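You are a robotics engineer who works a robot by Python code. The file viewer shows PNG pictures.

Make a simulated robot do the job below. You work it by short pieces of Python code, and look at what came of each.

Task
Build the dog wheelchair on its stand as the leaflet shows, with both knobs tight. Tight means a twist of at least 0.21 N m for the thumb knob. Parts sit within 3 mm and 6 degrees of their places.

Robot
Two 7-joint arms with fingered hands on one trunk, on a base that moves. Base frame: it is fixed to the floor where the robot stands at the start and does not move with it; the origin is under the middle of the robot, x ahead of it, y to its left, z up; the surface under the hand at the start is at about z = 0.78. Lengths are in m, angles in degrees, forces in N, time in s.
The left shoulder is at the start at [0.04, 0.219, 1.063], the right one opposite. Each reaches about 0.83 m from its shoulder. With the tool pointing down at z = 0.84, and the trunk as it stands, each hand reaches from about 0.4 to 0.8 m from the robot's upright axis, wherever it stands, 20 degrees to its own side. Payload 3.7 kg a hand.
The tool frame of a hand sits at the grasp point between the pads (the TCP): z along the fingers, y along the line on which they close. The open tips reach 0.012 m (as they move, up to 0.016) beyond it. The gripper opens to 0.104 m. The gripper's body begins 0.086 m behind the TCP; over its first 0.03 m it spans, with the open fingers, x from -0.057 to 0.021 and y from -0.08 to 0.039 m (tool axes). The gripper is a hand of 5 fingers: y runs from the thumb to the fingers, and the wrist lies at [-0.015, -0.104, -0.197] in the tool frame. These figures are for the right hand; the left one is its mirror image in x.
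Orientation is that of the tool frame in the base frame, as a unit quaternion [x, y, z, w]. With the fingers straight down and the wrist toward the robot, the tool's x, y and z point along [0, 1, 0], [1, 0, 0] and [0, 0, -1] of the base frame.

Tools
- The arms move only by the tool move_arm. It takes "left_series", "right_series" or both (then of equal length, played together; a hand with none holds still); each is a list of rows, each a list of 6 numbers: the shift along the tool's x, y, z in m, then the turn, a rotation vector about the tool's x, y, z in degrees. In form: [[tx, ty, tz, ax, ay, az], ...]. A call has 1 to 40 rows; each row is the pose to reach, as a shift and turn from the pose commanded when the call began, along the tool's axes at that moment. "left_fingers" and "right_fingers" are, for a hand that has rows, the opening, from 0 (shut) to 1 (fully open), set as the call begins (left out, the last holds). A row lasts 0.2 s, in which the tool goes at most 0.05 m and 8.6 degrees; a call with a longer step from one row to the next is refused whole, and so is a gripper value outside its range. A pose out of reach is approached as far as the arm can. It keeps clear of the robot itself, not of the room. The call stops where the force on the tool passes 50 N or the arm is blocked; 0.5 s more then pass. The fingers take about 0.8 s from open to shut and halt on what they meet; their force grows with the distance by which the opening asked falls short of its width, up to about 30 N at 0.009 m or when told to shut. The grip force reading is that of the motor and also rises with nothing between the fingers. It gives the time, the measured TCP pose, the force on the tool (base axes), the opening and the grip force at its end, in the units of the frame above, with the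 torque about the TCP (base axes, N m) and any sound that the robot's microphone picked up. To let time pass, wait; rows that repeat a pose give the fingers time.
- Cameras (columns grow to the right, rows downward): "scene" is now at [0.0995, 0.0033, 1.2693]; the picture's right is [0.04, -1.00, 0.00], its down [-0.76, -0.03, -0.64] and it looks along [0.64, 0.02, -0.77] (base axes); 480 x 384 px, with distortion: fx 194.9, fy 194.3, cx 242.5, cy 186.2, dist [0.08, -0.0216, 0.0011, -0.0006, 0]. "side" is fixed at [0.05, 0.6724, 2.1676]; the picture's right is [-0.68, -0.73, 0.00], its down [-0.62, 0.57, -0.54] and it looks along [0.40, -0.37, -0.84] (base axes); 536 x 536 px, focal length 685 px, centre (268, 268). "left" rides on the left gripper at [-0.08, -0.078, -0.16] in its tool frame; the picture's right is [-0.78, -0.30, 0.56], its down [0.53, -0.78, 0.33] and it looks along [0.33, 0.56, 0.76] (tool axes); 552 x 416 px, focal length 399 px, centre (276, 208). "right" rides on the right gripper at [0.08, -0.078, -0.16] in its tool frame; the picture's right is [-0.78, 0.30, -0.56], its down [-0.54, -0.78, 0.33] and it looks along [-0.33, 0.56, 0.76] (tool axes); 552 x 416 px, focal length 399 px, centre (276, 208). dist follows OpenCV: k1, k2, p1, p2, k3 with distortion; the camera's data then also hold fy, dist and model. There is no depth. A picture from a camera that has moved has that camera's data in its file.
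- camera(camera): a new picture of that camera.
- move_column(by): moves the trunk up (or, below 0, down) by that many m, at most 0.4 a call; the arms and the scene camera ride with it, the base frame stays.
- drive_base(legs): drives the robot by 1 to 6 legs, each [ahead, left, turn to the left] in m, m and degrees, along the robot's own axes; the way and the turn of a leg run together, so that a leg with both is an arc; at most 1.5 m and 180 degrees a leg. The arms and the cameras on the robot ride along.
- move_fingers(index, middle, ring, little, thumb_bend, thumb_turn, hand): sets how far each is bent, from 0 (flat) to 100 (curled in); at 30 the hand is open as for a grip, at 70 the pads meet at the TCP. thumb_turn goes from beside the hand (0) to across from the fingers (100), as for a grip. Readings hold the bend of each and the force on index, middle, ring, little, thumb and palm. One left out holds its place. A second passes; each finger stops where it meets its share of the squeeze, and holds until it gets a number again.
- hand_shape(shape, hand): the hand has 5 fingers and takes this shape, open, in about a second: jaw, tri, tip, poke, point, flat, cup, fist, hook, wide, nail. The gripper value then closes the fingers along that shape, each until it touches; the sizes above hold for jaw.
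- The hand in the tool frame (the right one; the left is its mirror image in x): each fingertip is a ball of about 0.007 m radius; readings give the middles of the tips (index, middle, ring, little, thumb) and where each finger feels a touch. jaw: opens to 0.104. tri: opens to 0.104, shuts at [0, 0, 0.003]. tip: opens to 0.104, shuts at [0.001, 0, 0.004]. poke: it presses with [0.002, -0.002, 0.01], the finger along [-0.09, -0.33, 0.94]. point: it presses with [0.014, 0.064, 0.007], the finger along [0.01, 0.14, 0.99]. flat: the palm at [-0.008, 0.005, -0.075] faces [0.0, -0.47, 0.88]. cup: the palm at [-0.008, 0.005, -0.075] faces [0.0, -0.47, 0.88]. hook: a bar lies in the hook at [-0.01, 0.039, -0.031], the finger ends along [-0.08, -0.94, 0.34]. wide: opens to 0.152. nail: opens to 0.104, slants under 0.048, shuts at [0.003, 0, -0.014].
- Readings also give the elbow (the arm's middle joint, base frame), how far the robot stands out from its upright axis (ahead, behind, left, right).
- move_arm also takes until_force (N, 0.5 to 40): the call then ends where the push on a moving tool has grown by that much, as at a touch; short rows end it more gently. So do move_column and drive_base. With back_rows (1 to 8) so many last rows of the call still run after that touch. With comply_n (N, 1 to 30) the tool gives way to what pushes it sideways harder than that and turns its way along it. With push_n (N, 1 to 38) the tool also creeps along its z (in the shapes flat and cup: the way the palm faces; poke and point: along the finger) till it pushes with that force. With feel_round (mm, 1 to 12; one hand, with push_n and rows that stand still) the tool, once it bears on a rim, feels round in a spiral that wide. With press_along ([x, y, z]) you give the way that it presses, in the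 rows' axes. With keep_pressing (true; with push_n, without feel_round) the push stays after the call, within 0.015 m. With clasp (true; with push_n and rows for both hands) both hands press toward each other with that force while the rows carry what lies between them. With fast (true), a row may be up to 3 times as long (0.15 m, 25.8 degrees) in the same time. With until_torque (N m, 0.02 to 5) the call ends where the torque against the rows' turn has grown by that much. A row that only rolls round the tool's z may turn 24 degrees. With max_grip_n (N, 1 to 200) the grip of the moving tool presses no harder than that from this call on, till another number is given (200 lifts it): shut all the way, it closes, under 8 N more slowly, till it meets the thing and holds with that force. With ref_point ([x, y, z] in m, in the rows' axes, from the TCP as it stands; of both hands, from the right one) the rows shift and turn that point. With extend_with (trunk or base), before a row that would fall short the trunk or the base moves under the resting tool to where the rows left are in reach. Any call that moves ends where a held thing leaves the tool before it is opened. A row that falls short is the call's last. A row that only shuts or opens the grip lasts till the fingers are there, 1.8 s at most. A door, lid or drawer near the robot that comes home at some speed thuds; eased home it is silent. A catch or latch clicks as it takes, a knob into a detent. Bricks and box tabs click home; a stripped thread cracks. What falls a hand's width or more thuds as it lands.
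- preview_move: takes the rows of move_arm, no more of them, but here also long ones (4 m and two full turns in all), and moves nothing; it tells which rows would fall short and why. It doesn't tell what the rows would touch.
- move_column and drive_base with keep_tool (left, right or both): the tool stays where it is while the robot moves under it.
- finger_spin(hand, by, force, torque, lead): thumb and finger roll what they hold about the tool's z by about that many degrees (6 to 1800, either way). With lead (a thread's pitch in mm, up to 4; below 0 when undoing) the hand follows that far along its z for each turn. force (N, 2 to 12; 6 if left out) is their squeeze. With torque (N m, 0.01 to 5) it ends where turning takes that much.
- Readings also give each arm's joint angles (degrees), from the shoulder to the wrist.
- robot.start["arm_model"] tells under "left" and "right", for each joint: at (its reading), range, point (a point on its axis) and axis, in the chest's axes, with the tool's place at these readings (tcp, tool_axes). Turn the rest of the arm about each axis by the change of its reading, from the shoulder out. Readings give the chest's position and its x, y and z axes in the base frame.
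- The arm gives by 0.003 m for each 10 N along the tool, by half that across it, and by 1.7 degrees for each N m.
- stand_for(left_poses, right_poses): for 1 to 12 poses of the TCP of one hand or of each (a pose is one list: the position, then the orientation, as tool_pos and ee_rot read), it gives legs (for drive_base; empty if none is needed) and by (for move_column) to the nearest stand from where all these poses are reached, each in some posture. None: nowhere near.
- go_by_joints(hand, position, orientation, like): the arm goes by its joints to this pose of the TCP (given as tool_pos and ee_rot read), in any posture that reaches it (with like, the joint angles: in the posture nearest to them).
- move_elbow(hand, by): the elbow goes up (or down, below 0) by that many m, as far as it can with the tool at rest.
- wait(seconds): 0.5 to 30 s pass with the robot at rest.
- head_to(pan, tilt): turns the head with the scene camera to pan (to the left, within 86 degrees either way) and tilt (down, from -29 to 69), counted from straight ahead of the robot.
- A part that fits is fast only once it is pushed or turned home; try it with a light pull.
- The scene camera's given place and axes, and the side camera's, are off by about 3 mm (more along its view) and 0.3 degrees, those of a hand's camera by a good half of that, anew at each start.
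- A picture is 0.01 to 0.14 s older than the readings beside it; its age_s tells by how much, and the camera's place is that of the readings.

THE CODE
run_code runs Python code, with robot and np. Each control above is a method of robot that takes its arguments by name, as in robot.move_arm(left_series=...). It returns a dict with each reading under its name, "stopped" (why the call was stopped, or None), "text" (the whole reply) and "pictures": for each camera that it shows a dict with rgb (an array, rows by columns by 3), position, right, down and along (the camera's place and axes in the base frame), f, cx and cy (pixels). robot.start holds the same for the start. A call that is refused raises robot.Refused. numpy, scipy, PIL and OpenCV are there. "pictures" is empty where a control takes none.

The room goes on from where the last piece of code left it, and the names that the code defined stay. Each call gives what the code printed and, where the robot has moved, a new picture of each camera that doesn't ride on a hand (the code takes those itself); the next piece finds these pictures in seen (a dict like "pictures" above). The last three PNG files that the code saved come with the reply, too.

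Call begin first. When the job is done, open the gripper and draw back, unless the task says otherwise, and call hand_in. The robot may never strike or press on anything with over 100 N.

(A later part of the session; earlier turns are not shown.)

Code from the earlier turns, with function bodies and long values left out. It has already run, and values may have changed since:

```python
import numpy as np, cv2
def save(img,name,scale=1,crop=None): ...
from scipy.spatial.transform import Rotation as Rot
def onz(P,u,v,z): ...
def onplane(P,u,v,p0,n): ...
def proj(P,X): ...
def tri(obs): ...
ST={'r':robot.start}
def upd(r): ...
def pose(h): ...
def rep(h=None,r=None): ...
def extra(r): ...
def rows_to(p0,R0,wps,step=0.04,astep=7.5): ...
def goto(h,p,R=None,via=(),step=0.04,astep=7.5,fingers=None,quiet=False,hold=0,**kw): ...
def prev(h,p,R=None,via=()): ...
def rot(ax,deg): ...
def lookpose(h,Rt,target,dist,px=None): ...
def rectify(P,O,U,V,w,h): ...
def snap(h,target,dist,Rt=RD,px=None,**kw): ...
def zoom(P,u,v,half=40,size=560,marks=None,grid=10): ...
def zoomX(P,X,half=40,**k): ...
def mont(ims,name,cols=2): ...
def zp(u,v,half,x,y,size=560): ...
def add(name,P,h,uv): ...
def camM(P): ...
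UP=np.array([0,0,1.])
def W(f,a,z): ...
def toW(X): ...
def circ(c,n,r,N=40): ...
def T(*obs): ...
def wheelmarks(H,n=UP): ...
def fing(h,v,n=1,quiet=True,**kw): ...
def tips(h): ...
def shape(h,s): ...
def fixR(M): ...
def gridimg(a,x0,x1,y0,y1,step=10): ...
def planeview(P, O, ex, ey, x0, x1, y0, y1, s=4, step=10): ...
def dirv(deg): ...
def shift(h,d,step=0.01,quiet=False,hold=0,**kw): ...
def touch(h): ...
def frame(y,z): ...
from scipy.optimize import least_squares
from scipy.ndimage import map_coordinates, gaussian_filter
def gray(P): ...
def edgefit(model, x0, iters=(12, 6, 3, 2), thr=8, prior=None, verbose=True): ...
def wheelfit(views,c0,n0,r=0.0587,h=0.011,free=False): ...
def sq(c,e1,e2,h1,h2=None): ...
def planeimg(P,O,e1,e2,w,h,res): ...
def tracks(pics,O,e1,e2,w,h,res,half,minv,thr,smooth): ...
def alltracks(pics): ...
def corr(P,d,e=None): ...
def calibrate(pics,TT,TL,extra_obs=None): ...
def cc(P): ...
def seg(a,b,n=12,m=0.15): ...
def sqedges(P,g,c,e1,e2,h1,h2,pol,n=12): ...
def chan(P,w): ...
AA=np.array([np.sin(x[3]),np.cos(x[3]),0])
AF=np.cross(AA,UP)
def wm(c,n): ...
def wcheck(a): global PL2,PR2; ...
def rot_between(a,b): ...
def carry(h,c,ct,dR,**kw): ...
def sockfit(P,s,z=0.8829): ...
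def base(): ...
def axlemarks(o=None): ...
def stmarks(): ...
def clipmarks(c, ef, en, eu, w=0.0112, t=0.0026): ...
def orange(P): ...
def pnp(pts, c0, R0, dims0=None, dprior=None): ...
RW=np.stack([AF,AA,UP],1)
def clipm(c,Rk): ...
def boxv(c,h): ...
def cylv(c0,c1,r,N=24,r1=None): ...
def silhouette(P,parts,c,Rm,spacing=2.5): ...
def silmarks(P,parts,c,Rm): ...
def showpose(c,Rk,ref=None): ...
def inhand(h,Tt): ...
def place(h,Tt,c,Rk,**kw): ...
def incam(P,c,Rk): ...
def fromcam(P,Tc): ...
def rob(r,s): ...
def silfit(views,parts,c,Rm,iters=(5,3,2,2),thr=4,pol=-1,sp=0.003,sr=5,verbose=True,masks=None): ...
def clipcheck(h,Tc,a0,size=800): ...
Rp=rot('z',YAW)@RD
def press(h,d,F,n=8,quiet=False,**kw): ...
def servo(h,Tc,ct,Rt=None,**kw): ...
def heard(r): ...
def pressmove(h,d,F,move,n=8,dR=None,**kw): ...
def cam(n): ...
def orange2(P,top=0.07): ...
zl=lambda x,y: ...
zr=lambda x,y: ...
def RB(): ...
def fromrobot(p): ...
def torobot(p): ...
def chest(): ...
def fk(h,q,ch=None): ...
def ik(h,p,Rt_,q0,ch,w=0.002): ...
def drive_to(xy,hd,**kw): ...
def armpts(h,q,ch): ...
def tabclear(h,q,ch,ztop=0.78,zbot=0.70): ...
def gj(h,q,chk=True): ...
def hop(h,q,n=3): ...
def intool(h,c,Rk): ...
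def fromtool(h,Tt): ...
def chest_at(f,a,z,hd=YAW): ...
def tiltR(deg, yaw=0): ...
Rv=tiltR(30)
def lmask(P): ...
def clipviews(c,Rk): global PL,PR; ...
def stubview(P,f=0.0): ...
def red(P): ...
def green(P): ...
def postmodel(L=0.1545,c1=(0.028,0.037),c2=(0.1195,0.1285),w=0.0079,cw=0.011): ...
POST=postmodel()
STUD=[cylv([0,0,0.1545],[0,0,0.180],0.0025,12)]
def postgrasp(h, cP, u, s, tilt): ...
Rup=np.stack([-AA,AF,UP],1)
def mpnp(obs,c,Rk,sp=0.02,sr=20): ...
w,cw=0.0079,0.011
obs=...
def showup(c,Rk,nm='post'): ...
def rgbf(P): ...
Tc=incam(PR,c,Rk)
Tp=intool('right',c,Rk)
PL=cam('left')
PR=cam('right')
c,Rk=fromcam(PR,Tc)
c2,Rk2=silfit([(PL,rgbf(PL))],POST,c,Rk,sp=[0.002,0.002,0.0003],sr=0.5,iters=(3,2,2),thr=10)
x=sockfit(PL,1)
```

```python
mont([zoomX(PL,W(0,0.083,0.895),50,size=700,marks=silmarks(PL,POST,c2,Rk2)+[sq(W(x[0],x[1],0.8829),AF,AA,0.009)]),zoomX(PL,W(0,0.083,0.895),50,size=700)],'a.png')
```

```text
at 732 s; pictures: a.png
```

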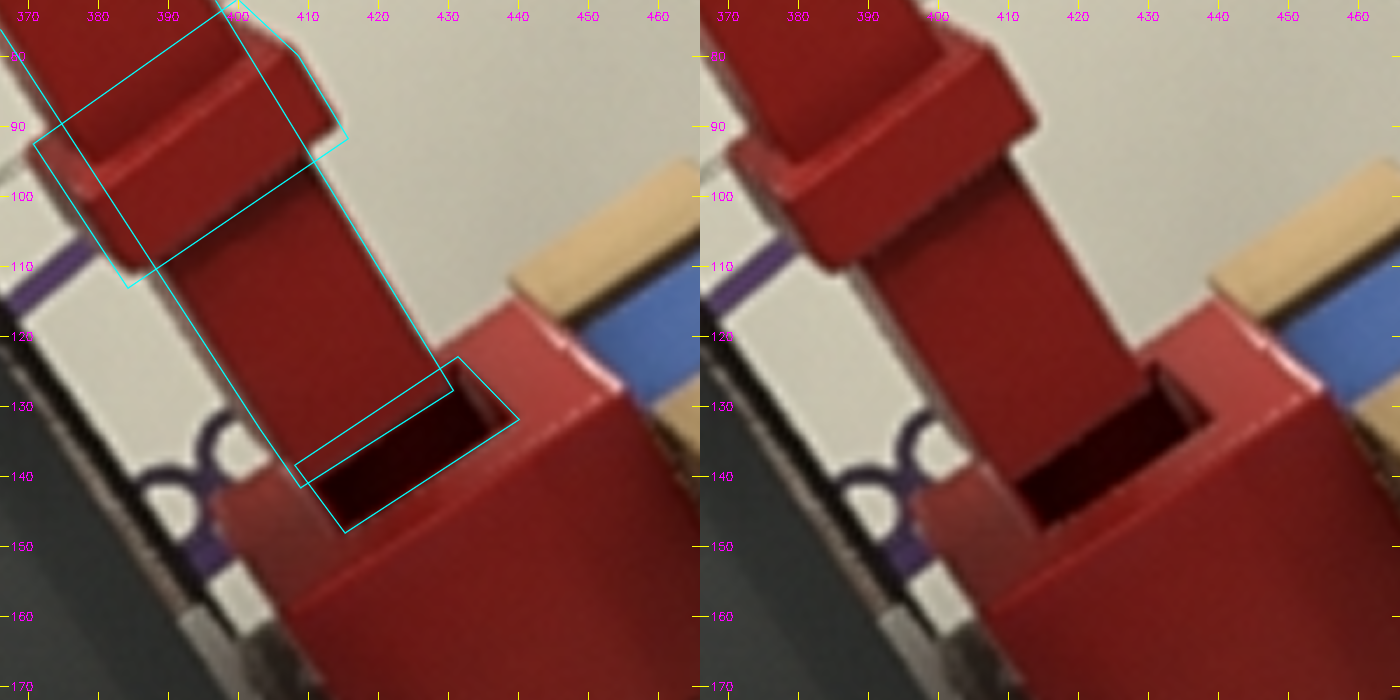

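```python
r=shift('right',-AA*0.002-AF*0.001,quiet=True)
z0=pose('right')[0][2]
r=shift('right',-UP*0.012,step=0.002,until_force=3,hold=1); print(pose('right')[0][2]-z0)
PL=cam('left'); PR=cam('right')
c,Rk=fromcam(PR,Tc); showup(c,Rk,'by right cam')
mont([zoomX(PL,W(0,0.083,0.895),50,size=700),zoom(PR,230,240,110,size=700,marks=silmarks(PR,POST+STUD,c,Rk),grid=20)],'a.png')
```

```text
right pos [0.5674 0.0756 0.9729] q [0.651, 0.569, 0.38, -0.328] F [0.8, -1.5, 0.7] M [-0.03, -0.05, -0.04] gap 0.0072 grip 15.1 ff [8.0, 8.2, 0.1, 0.0, 15.7, 0.1] J [38.7, 35.2, -33.7, 98.6, 70.9, -47.0, 50.2]
STOPPED stopped in row 7 (right hand): the force on the tool changed by as much as was asked; the commanded pose now lies on the row's line, as far along as the tool got
>> right joints allow a turn about the tool's z of: [150.0, -120.0] | stopped in row 7 (right hand): the force on the tool changed by as much as was asked; the commanded pose now lies on the row's line, as far along as the tool got
-0.010600000000000054
by right cam [0.0003 0.0822 0.8801] [-0.28 -0.29 -0.21]
at 735 s; pictures: scene, side, a.png
```

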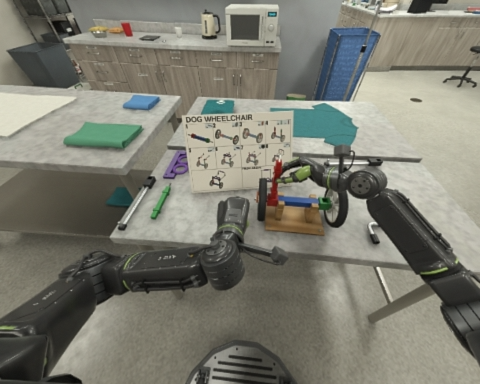

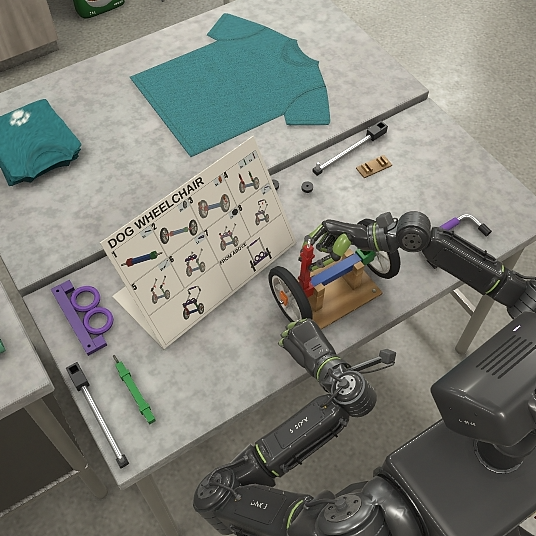

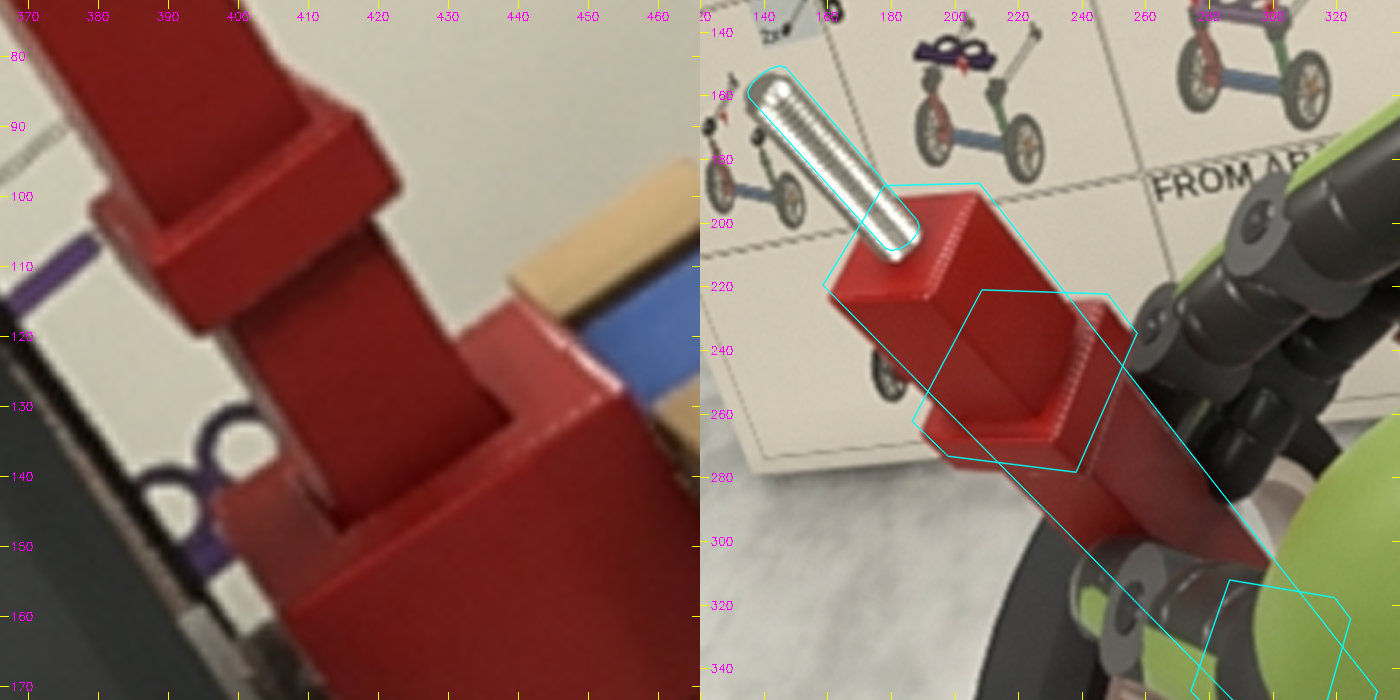

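```python
z0=pose('right')[0][2]
r=shift('right',-UP*0.012-AA*0.0005,step=0.003,until_force=7,hold=1); print(pose('right')[0][2]-z0)
PL=cam('left'); PR=cam('right')
c,Rk=fromcam(PR,Tc); showup(c,Rk,'by right cam')
mont([zoomX(PL,W(0,0.083,0.895),50,size=700),zoom(PR,230,240,110,size=700,marks=silmarks(PR,POST+STUD,c,Rk),grid=20)],'a.png')
```

```text
right pos [0.5665 0.0754 0.9614] q [0.652, 0.569, 0.38, -0.328] F [0.8, -0.7, 2.3] M [0.0, -0.02, -0.07] gap 0.0071 grip 14.5 ff [8.9, 7.2, 0.1, 0.1, 15.0, 0.1] J [37.5, 35.1, -33.8, 98.0, 71.0, -45.8, 48.9]
>> right joints allow a turn about the tool's z of: [150.0, -110.0]
-0.011499999999999955
by right cam [0.0004 0.0828 0.8689] [-0.23 -0.42 -0.3 ]
at 736 s; pictures: scene, side, a.png
```

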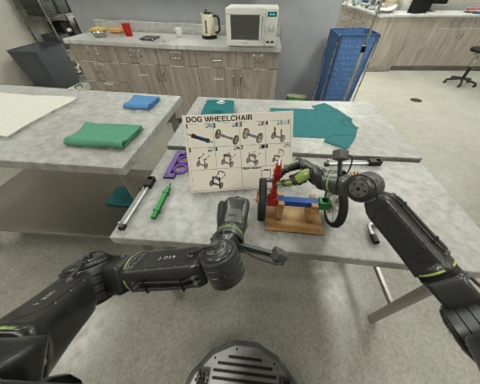

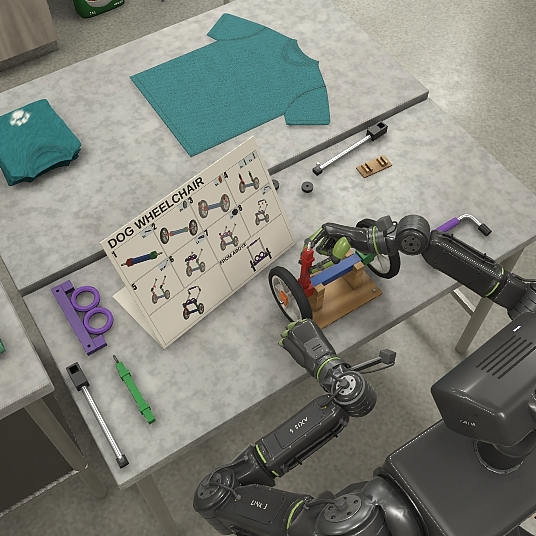

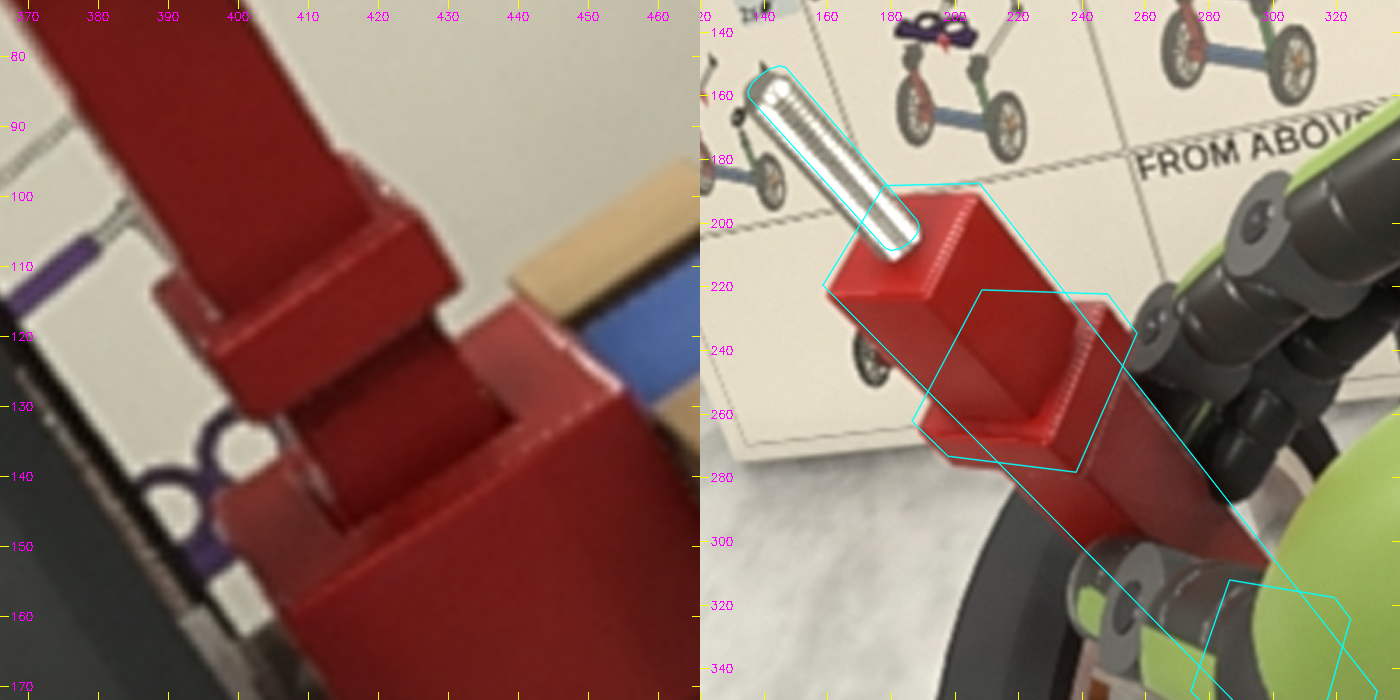

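```python
z0=pose('right')[0][2]
r=shift('right',-UP*0.019,step=0.003,until_force=9,hold=1); print(pose('right')[0][2]-z0)
PL=cam('left'); PR=cam('right')
c,Rk=fromcam(PR,Tc); showup(c,Rk,'by right cam')
mont([zoomX(PL,W(0,0.083,0.895),50,size=700),zoom(PR,230,240,110,size=700,marks=silmarks(PR,POST+STUD,c,Rk),grid=20)],'a.png')
```

```text
right pos [0.5691 0.0747 0.9468] q [0.649, 0.569, 0.383, -0.327] F [2.4, 0.7, 7.8] M [0.01, -0.01, -0.08] gap 0.0077 grip 14.9 ff [9.1, 7.8, 0.0, 0.0, 14.8, 0.1] J [36.0, 34.6, -34.0, 96.5, 71.7, -43.9, 46.2]
>> right joints allow a turn about the tool's z of: [150.0, -110.0] | heard: snap
-0.014600000000000057
by right cam [0.0027 0.082  0.8533] [-0.12 -0.73 -0.24]
at 738 s; pictures: scene, side, a.png
```

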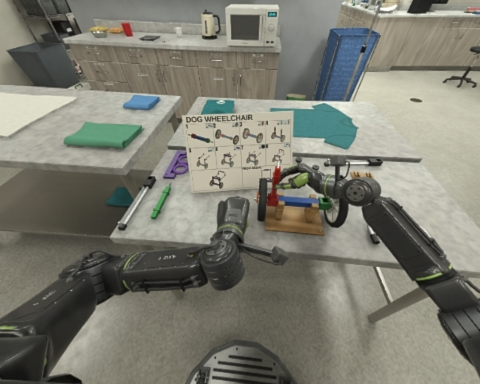

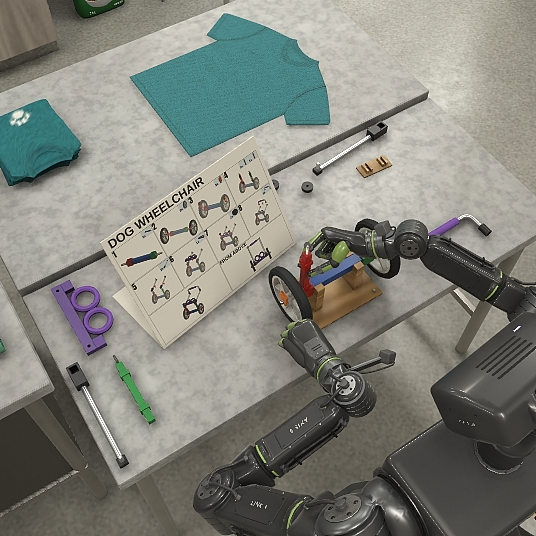

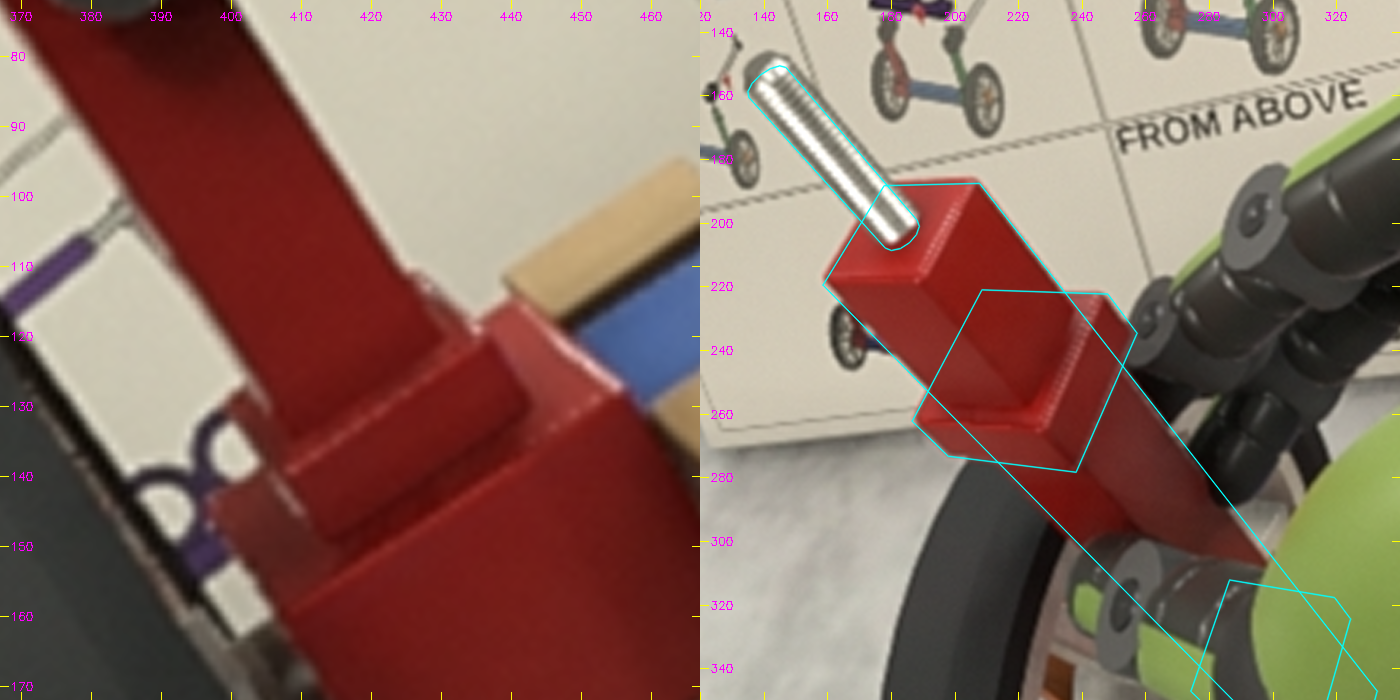

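```python
def release(h,open_=0.36,gs=(8,4,1.5)):
    for g in gs:
        r=fing(h,0,n=2,max_grip_n=g); print(g,r[h+'_force'],r[h+'_finger forces'],heard(r))
    r=fing(h,open_,n=2); print('open',r[h+'_force'],r[h+'_finger forces'],heard(r)); return r
r=shift('right',UP*0.001,quiet=True); print(r['right_force'])
r=release('right',0.40)
p,R=pose('right')
r=shift('right',-R[:,2]*0.06,step=0.012,max_grip_n=200); print(heard(r))
PL=cam('left'); PR=cam('right')
c,Rk=silfit([(PL,rgbf(PL)),(PR,rgbf(PR))],POST,W(0,0.083,0.855),Rup,sp=0.002,sr=1.5,iters=(4,3,2,2),thr=10); showup(c,Rk)
mont([zoomX(PL,W(0,0.083,0.93),110,size=700,marks=silmarks(PL,POST+STUD,c,Rk)),zoomX(PR,W(0,0.083,0.98),110,size=700,marks=silmarks(PR,POST+STUD,c,Rk),grid=20)],'a.png')
```

```text
[3.8, 1.3, 5.3]
8 [3.1, 0.9, 5.3] [6.6, 4.8, 0.0, 0.0, 9.0, 0.1] []
4 [2.0, 0.5, 5.1] [4.6, 2.5, 0.1, 0.0, 4.9, 0.0] []
1.5 [2.7, 1.0, 3.5] [3.2, 1.5, 0.0, 0.1, 2.4, 0.0] []
open [1.2, -0.6, 0.7] [0.0, 0.0, 0.0, 0.0, 0.0, 0.0] []
right pos [0.5592 0.0238 0.9727] q [0.651, 0.57, 0.38, -0.327] F [0.0, 0.2, -0.5] M [0.0, 0.02, 0.0] gap 0.0398 grip 0.1 ff [0.1, 0.0, 0.0, 0.0, 0.1, 0.1] J [36.5, 40.5, -29.6, 96.7, 80.8, -47.6, 41.4]
>> right joints allow a turn about the tool's z of: [150.0, -110.0]
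[]
sil n [118, 141] med 0.24
post [-0.0002  0.0841  0.8546] [ 0.11  0.28 -0.91]
at 745 s; pictures: scene, side, a.png
```

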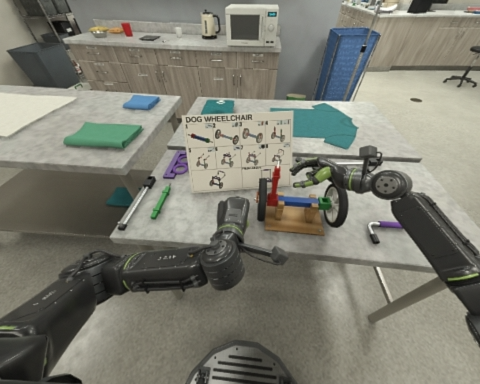

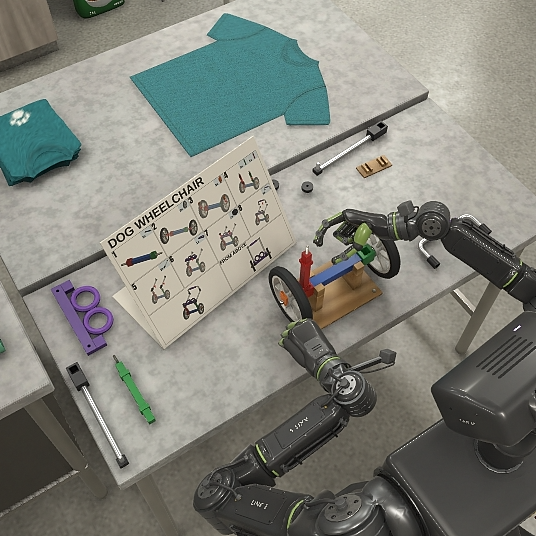

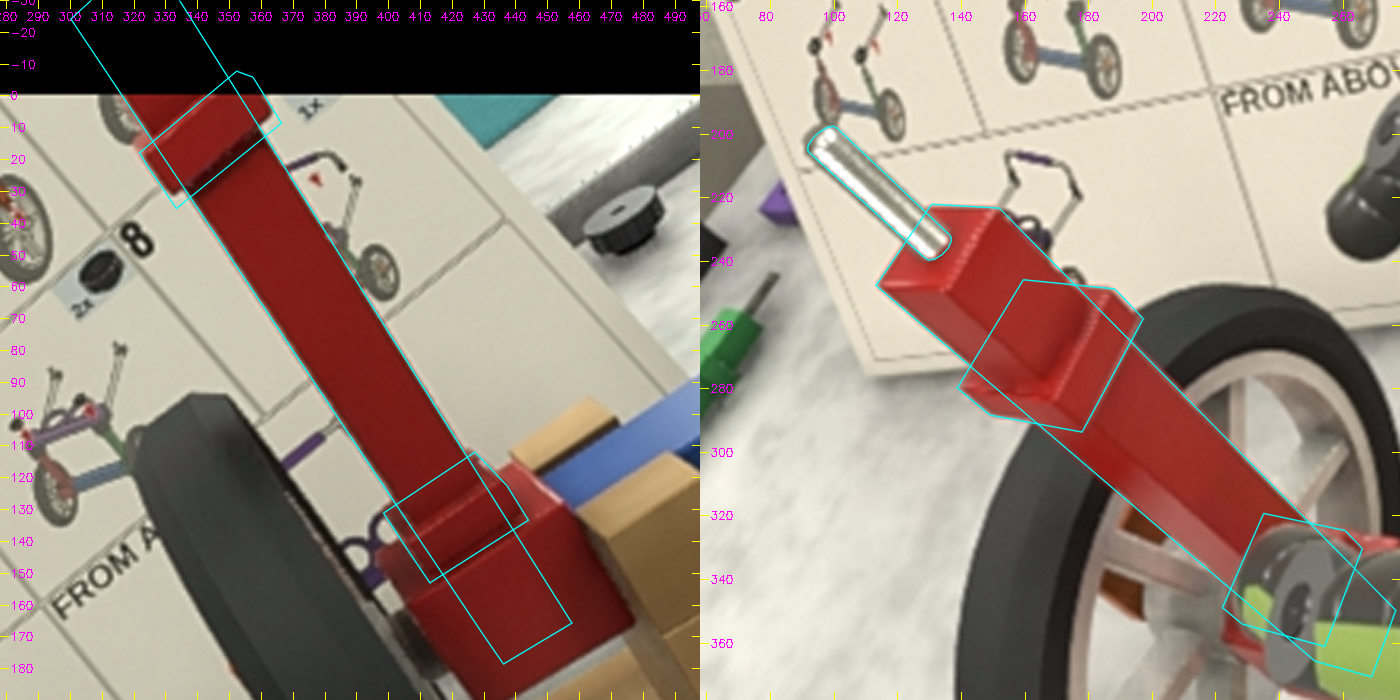

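```python
p,R=pose('right')
r=goto('right',W(-0.05,-0.12,1.09),R,via=[(p+UP*0.05-AA*0.02,R)],step=0.03,quiet=True)
r=goto('left',W(-0.10,0.30,0.98),Rv,via=[(W(-0.12,0.22,0.95),Rv)],step=0.03,quiet=True)
r=shape('left','tri'); r=fing('left',0.4)
tg=np.array([0.66,0.49,0.79])
B1=snap('left',tg,0.31,Rt=Rp,hold=1); print(toW(pose('left')[0]))
B2=snap('left',tg,0.31,Rt=rot('z',-45)@Rp,hold=1); print(toW(pose('left')[0]))
save(B1,'a.png',2); save(B2,'b.png',2)
```

```text
left pos [0.5915 0.5707 0.8968] q [0.768, 0.641, -0.001, 0.0] F [-0.4, -0.9, -0.4] M [0.0, -0.03, 0.0] gap 0.0399 grip 0.0 ff [0.1, 0.0, 0.1, 0.0, 0.1, 0.0] J [41.1, 77.0, -45.3, 101.1, 65.3, -54.1, 24.7]
>> left joints allow a turn about the tool's z of: [160.0, -170.0]
[-0.0627  0.5684  0.8968]
left pos [0.6702 0.5937 0.8981] q [0.954, 0.299, 0.003, 0.0] F [0.5, 0.4, -0.1] M [-0.06, 0.0, 0.01] gap 0.0399 grip 0.0 ff [0.1, 0.0, 0.0, 0.1, 0.0, 0.0] J [61.1, 53.9, -43.9, 49.4, 94.9, -75.3, -60.7]
>> left joints allow a turn about the tool's z of: [20.0, -170.0]
[0.0107 0.6049 0.8981]
at 756 s; pictures: scene, side, a.png, b.png
```

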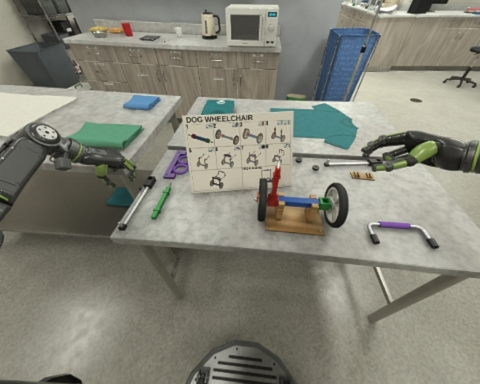

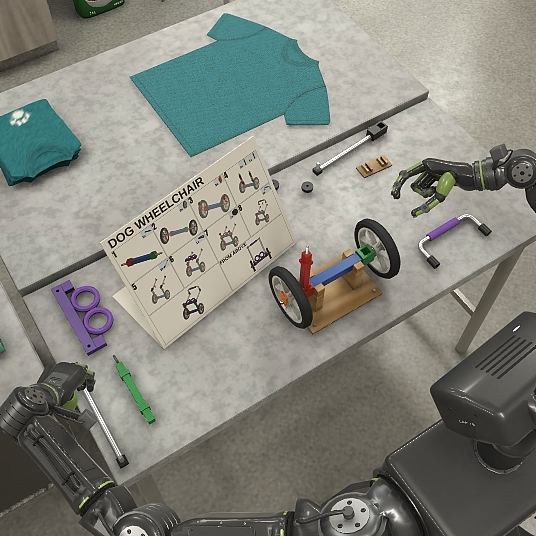

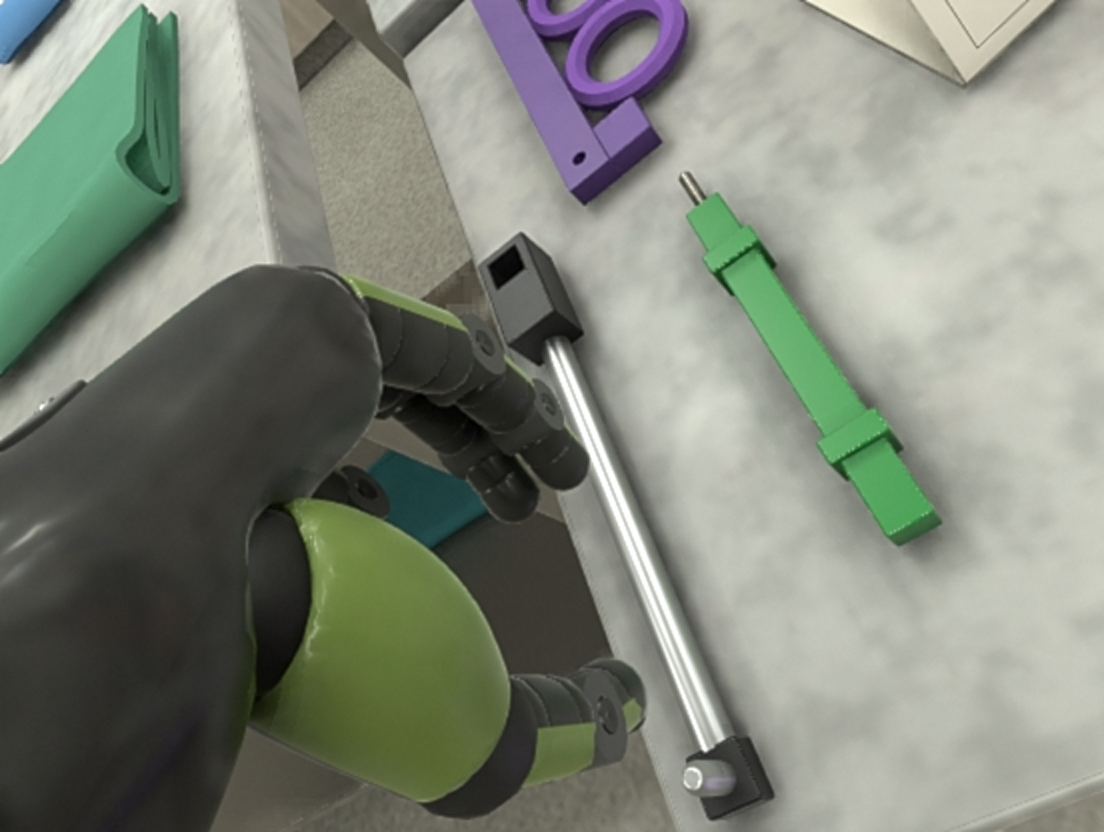

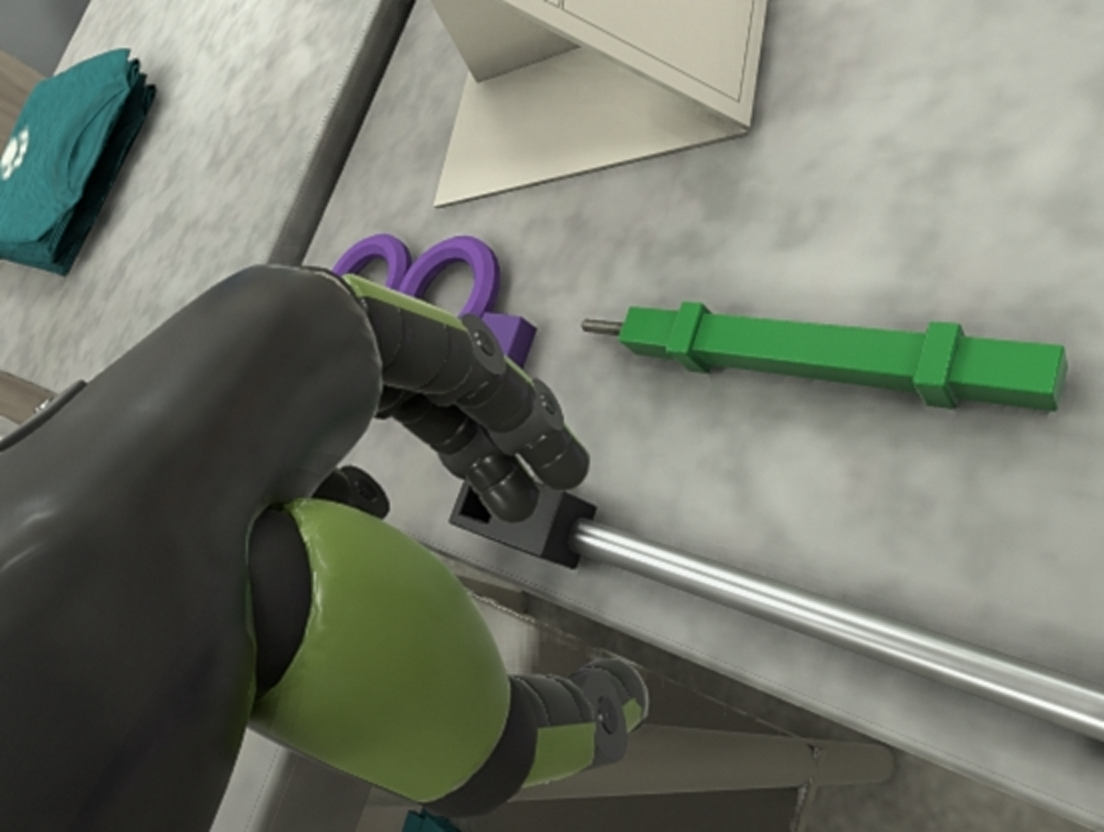

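```python
p,R=pose('left')
r=goto('left',W(-0.03,0.50,1.0),R,via=[(p+UP*0.05-AA*0.03,R)],step=0.03,quiet=True); print(r['left_force'],heard(r))
pts={'footL':[(B1,895/2,533/2),(B2,1053/2,407/2)],'footR':[(B1,935/2,511/2),(B2,1063/2,346/2)],'topL':[(B1,687/2,216/2),(B2,619/2,339/2)],'topR':[(B1,718/2,193/2),(B2,630/2,308/2)]}
X={k:tri(v_) for k,v_ in pts.items()}; print(X)
foot=(X['footL'][0]+X['footR'][0])/2; top=(X['topL'][0]+X['topR'][0])/2; u=(top-foot)*[1,1,0]; print(np.linalg.norm(u)); u/=np.linalg.norm(u); v=np.cross(u,UP)
cG,RG=silfit([(B1,rgbf(B1)),(B2,rgbf(B2))],POST,np.array([foot[0],foot[1],0.791]),frame(v,u),sp=0.003,sr=2,thr=10); print(toW(cG),RW.T@RG)
mont([zoomX(A,cG+RG[:,2]*0.09,140,size=700,marks=silmarks(A,POST+STUD,cG,RG)) for A in (B1,B2)],'a.png')
print('neighbour edge',[toW(onz(B1,u_/2,v_/2,0.90)) for u_,v_ in [(272,250),(232,0)]])
```

```text
[0.6, -0.8, -0.1] []
{'footL': (array([0.5838, 0.5113, 0.7853]), array([0.0019, 0.0019])), 'footR': (array([0.5796, 0.4973, 0.7968]), array([0.0004, 0.0004])), 'topL': (array([0.7339, 0.4866, 0.7979]), array([0.0004, 0.0004])), 'topR': (array([0.7331, 0.4715, 0.7957]), array([0.0006, 0.0006]))}
0.1538381797943863
sil n [147, 166] med 0.24
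[-0.0612  0.5022  0.7902] [[-0.0045  0.0108  0.9999]
 [ 0.0249 -0.9996  0.0109]
 [ 0.9997  0.0249  0.0042]]
neighbour edge [array([0.1138, 0.6401, 0.9   ]), array([0.3121, 0.6413, 0.9   ])]
at 758 s; pictures: scene, side, a.png
```

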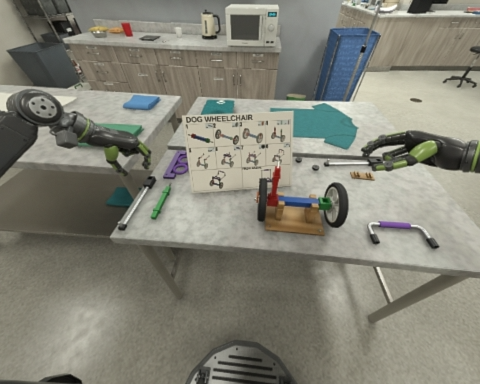

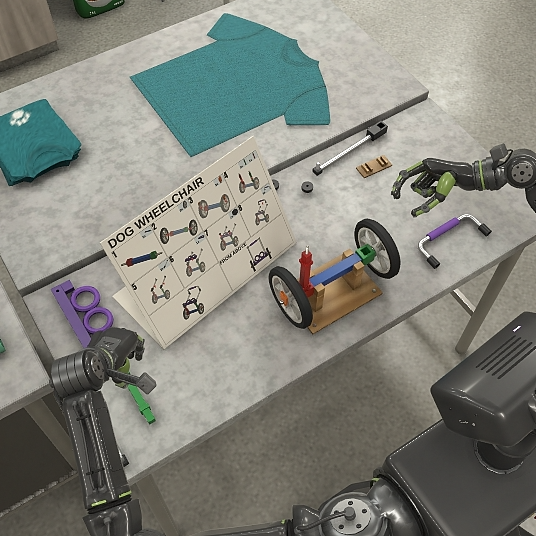

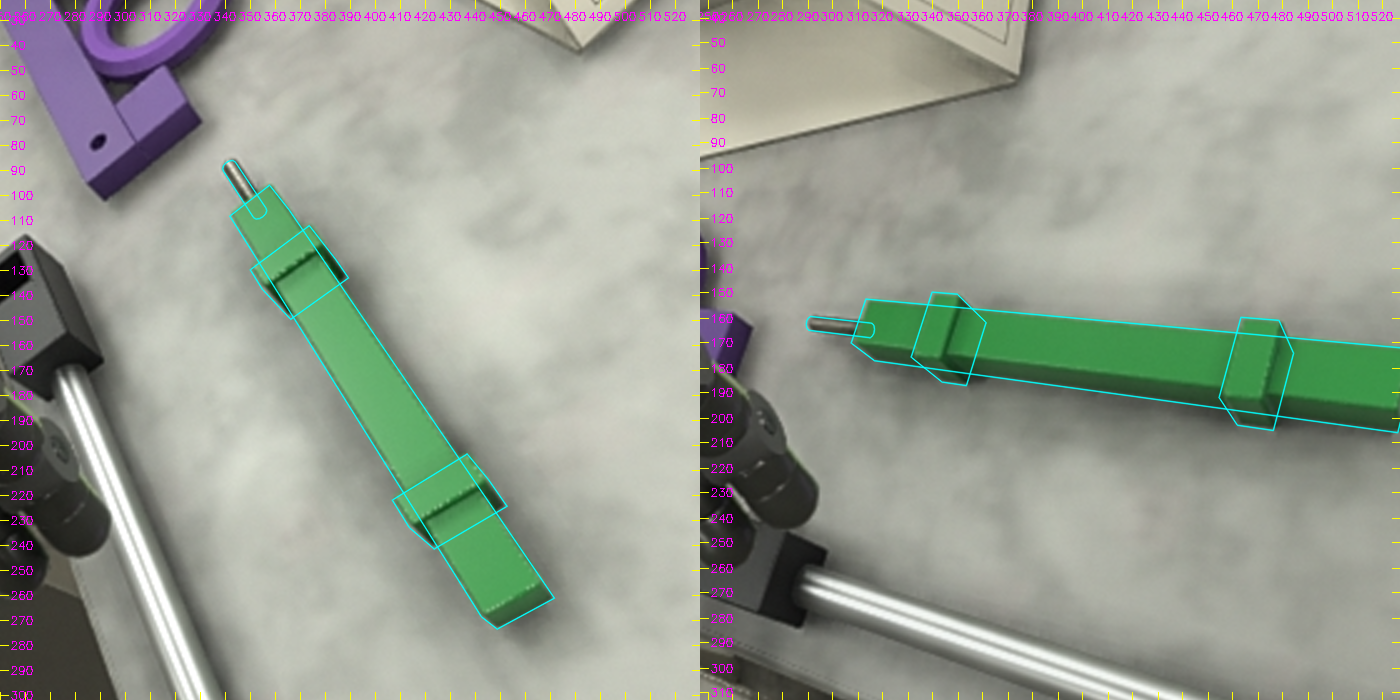

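```python
p,R=pose('right')
r=goto('right',W(-0.13,-0.20,1.10),R,step=0.03,quiet=True)
r=drive_to(W(-0.45,0.25,0)[:2],base()[2]); rep()
u=RG[:,2]*[1,1,0]; u/=np.linalg.norm(u)
def grasp_lean(pt,xdir,lean_dir,tilt):
    z=-UP*np.cos(np.radians(tilt))-lean_dir*np.sin(np.radians(tilt)); x=xdir-z*(xdir@z); x/=np.linalg.norm(x)
    R=frame(np.cross(z,x),z); return np.array(pt)-R@np.array([0,0,0.0035]),R
pt=cG+u*0.1425; pt[2]=0.7915
pg,Rg=grasp_lean(pt,u,u,10); print(toW(pg),RW.T@Rg)
p0,R0=pose('left')
rows=rows_to(p0,R0,[(pg+UP*0.12,Rg),(pg,Rg)],0.03,6); print(len(rows),robot.preview_move(left_series=rows)['text'][:500])
q=np.array(ST['r']['left_joint angles'],float)
q,e=ik('left',pg,Rg,q,chest()); print(q.round(),round(e,3),toW(fk('left',q,chest())[2][3]).round(2))
Ri=rot(AA,-90)@Rg
for bf,ba in [(-0.55,0.0),(-0.55,-0.1),(-0.6,-0.1),(-0.55,0.1)]:
    ch=chest_at(bf,ba,1.16); q2,e=ik('left',W(0,-0.086,1.0),Ri,q,ch); print(bf,ba,q2.round(),round(e,3),toW(fk('left',q2,ch)[2][3]).round(2))
```

```text
base [0.154, 0.3273, -9.8] [-0.4504  0.2517  0.    ] [0.587, 0.345, 0.564, 0.587] None
left pos [0.7367 0.5933 0.9974] q [0.954, 0.3, 0.0, -0.001] F [0.1, 0.1, -0.5] M [0.0, -0.02, 0.04] gap 0.0399 grip 0.1 ff [0.1, 0.0, 0.0, 0.0, 0.0, 0.0] J [63.3, 62.5, -44.4, 84.2, 93.6, -77.3, -29.9]
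right pos [ 0.5136 -0.0791  1.0984] q [0.651, 0.57, 0.38, -0.327] F [0.2, -0.2, -0.5] M [0.01, -0.01, -0.01] gap 0.0398 grip 0.1 ff [0.0, 0.1, 0.0, 0.0, 0.0, 0.0] J [1.3, 67.8, 24.7, 102.2, 118.3, -69.3, 26.3]
[0.0819 0.5037 0.7949] [[ 0.9847  0.0109 -0.1736]
 [ 0.0107 -0.9999 -0.0019]
 [-0.1736  0.     -0.9848]]
12 every row is in reach
left fingertips at the last pose, as now bent (base frame): [[0.709, 0.455, 0.793], [0.725, 0.453, 0.79], [0.757, 0.483, 0.845], [0.769, 0.482, 0.85], [0.726, 0.51, 0.792]]
[ 60.  30. -53.  42.  95. -90. -83.] 0.004 [-0.16  0.62  1.03]
-0.55 0.0 [ 27.  -0. -41. 107.   3. -46. -69.] 0.003 [-0.35  0.2   0.89]
-0.55 -0.1 [ 23.  12. -30. 117.  20. -46. -78.] 0.003 [-0.37  0.17  0.88]
-0.6 -0.1 [ 30.  12. -30. 106.  26. -42. -80.] 0.003 [-0.39  0.17  0.9 ]
-0.55 0.1 [ 35. -11. -50.  92. -11. -44. -54.] 0.004 [-0.33  0.24  0.91]
at 761 s; pictures: scene, side
```

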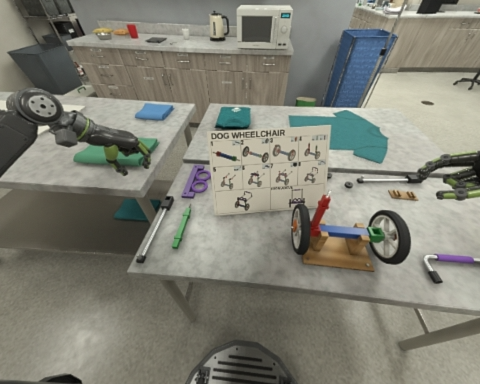

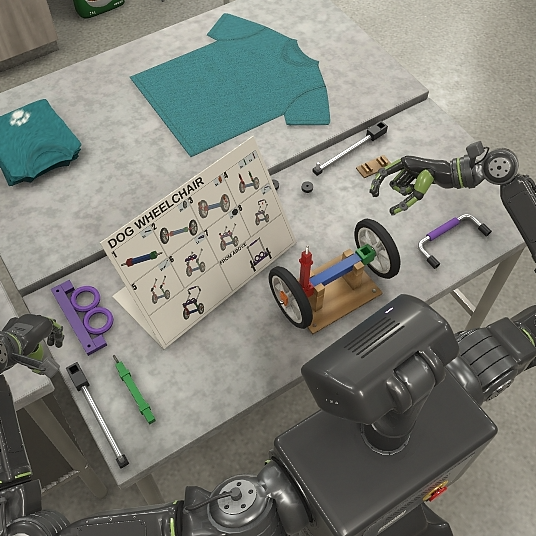

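```python
r=fing('left',0.36)
r=goto('left',pg+UP*0.03,Rg,via=[(pg+UP*0.15,Rg)],step=0.025,astep=6,hold=1); print(toW(r['left_elbow']))
P=cam('left')
c2,R2=silfit([(P,rgbf(P))],POST,cG,RG,sp=[0.003,0.003,0.0003],sr=[0.3,0.3,2],thr=10); print(c2-cG, np.degrees(Rot.from_matrix(R2@RG.T).as_rotvec()))
p,R=pose('left'); tp=tips('left'); mid=((tp[0]+tp[1])/2+tp[4])/2; err=(c2+R2[:,2]*0.1425)-(p+R@mid); print('mid',mid,'err',err@RW)
save(zoom(P,340,208,210,size=900,marks=silmarks(P,POST+STUD,c2,R2),grid=50),'a.png')
```

```text
left pos [0.7212 0.483  0.8253] q [0.993, -0.082, -0.086, -0.006] F [0.1, -0.2, 0.7] M [0.0, 0.01, -0.03] gap 0.0381 grip 0.0 ff [0.1, 0.0, 0.1, 0.0, 0.1, 0.1] J [61.1, 33.1, -53.3, 48.7, 97.5, -90.9, -78.4]
>> left joints allow a turn about the tool's z of: [20.0, -220.0]
[-0.1662  0.6342  1.0404]
sil n [182] med 0.22
[-0.0004 -0.0001  0.0001] [-0.1201  0.0092 -0.0429]
mid [ 0.0006 -0.0006  0.0033] err [ 0.0005 -0.0022 -0.0311]
at 765 s; pictures: scene, side, a.png
```

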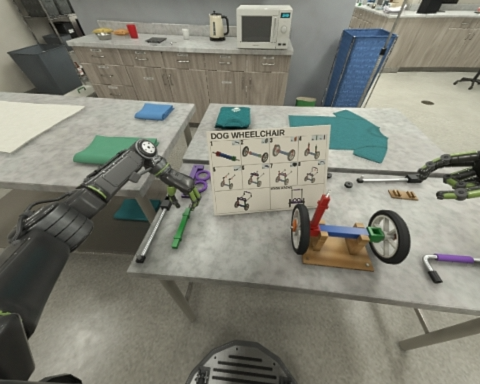

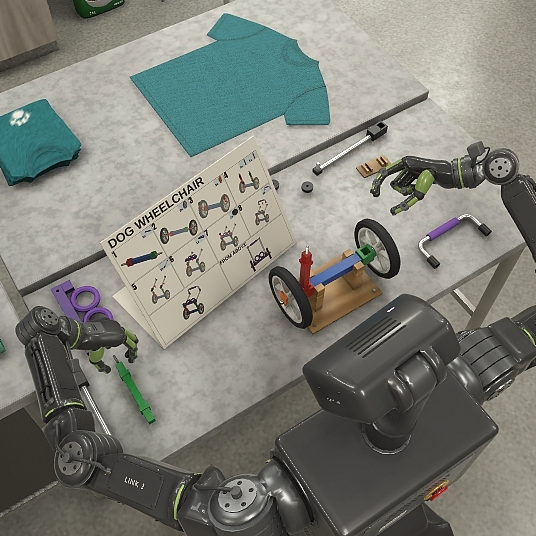

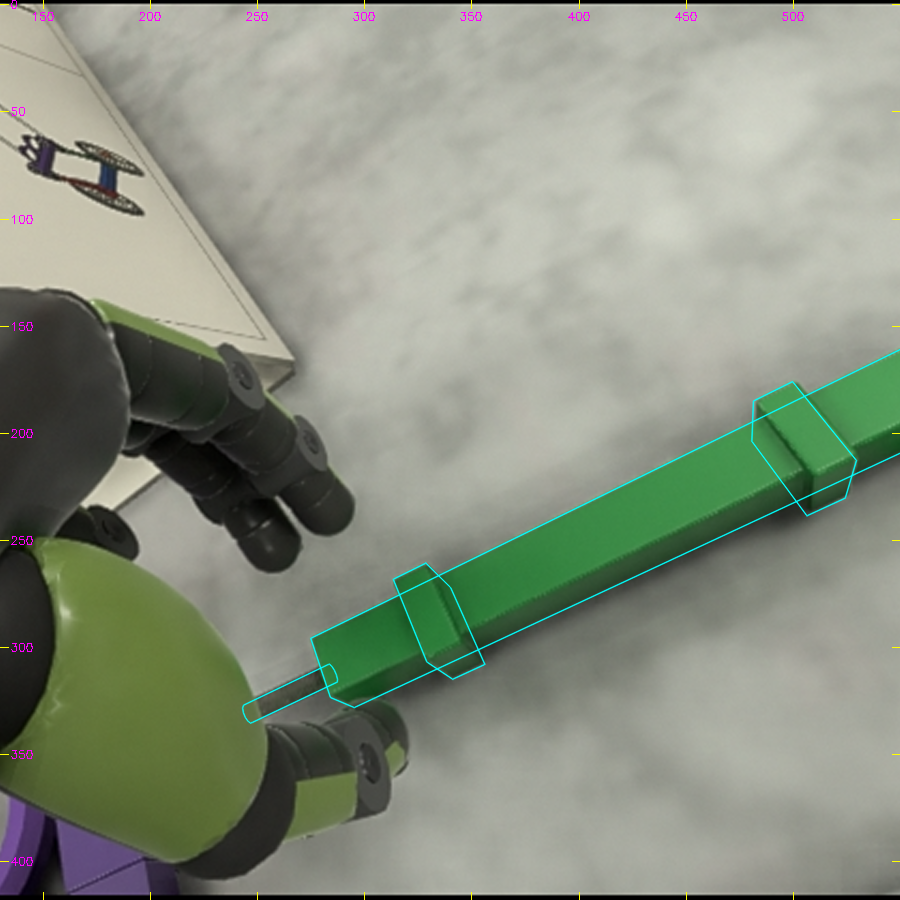

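```python
r=shift('left',np.array([err[0],err[1],0])+u*0.0003,quiet=True)
r=shift('left',-UP*0.0295,step=0.006,until_force=3,hold=1); touch('left')
r=fing('left',0.0,n=2,max_grip_n=20,quiet=False); touch('left')
r=shift('left',UP*0.025,step=0.006,hold=1); touch('left')
P=cam('left')
c3,R3=silfit([(P,rgbf(P))],POST,c2+UP*0.022,R2,sp=0.004,sr=3,iters=(10,6,3,2,2),thr=10); print((c3-c2)@RW, np.degrees(Rot.from_matrix(R3@R2.T).as_rotvec())@RW)
save(zoom(P,340,208,210,size=900,marks=silmarks(P,POST+STUD,c3,R3),grid=50),'a.png')
```

```text
left pos [0.7228 0.4807 0.7964] q [0.993, -0.083, -0.086, -0.006] F [0.3, 0.7, 0.7] M [-0.01, -0.02, 0.03] gap 0.0381 grip 0.0 ff [0.0, 0.0, 0.0, 0.1, 0.0, 0.1] J [59.9, 30.3, -53.5, 43.2, 96.3, -89.1, -82.5]
>> left joints allow a turn about the tool's z of: [10.0, -210.0]
[] [[-7.6, 25.9, 3.8], [9.4, 25.5, 3.4], [25.2, -6.8, -56.0], [36.6, -7.8, -60.4], [0.3, -26.9, 3.0]]
left pos [0.7233 0.48   0.7964] q [0.993, -0.082, -0.086, -0.006] F [0.6, 0.2, 0.7] M [0.0, -0.04, -0.01] gap 0.011 grip 17.7 ff [5.5, 7.2, 0.1, 0.0, 13.0, 0.0] J [59.9, 30.4, -53.5, 43.4, 96.3, -89.1, -82.5]
>> left joints allow a turn about the tool's z of: [10.0, -210.0]
['left_touch: [[-0.0092, 0.0062, 0.0033], [0.0094, 0.0069, 0.0042], -, -, [0.0007, -0.0096, 0.0023]]'] [[-8.7, 11.9, 4.0], [8.5, 10.1, 4.1], [25.1, -7.3, -58.3], [35.4, -7.2, -63.2], [0.7, -13.9, 3.7]]
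left pos [0.7214 0.4793 0.82  ] q [0.993, -0.082, -0.083, -0.006] F [0.9, -0.7, -1.1] M [-0.01, -0.05, 0.02] gap 0.0101 grip 20.2 ff [9.0, 10.9, 0.1, 0.1, 19.8, 0.0] J [60.7, 32.3, -52.6, 47.8, 96.6, -90.7, -78.9]
>> left joints allow a turn about the tool's z of: [20.0, -220.0]
['left_touch: [[-0.0084, 0.0073, 0.0035], [0.0077, 0.0073, 0.0035], -, -, [-0.0008, -0.0087, 0.0021]]'] [[-9.1, 10.9, 4.0], [7.7, 10.7, 4.2], [26.0, -3.4, -66.5], [37.0, -6.1, -71.4], [-1.2, -13.5, 2.8]]
sil n [253] med 0.23
[-0.0011  0.0005  0.0202] [-1.8492 -2.5036  0.2166]
at 771 s; pictures: scene, side, a.png
```

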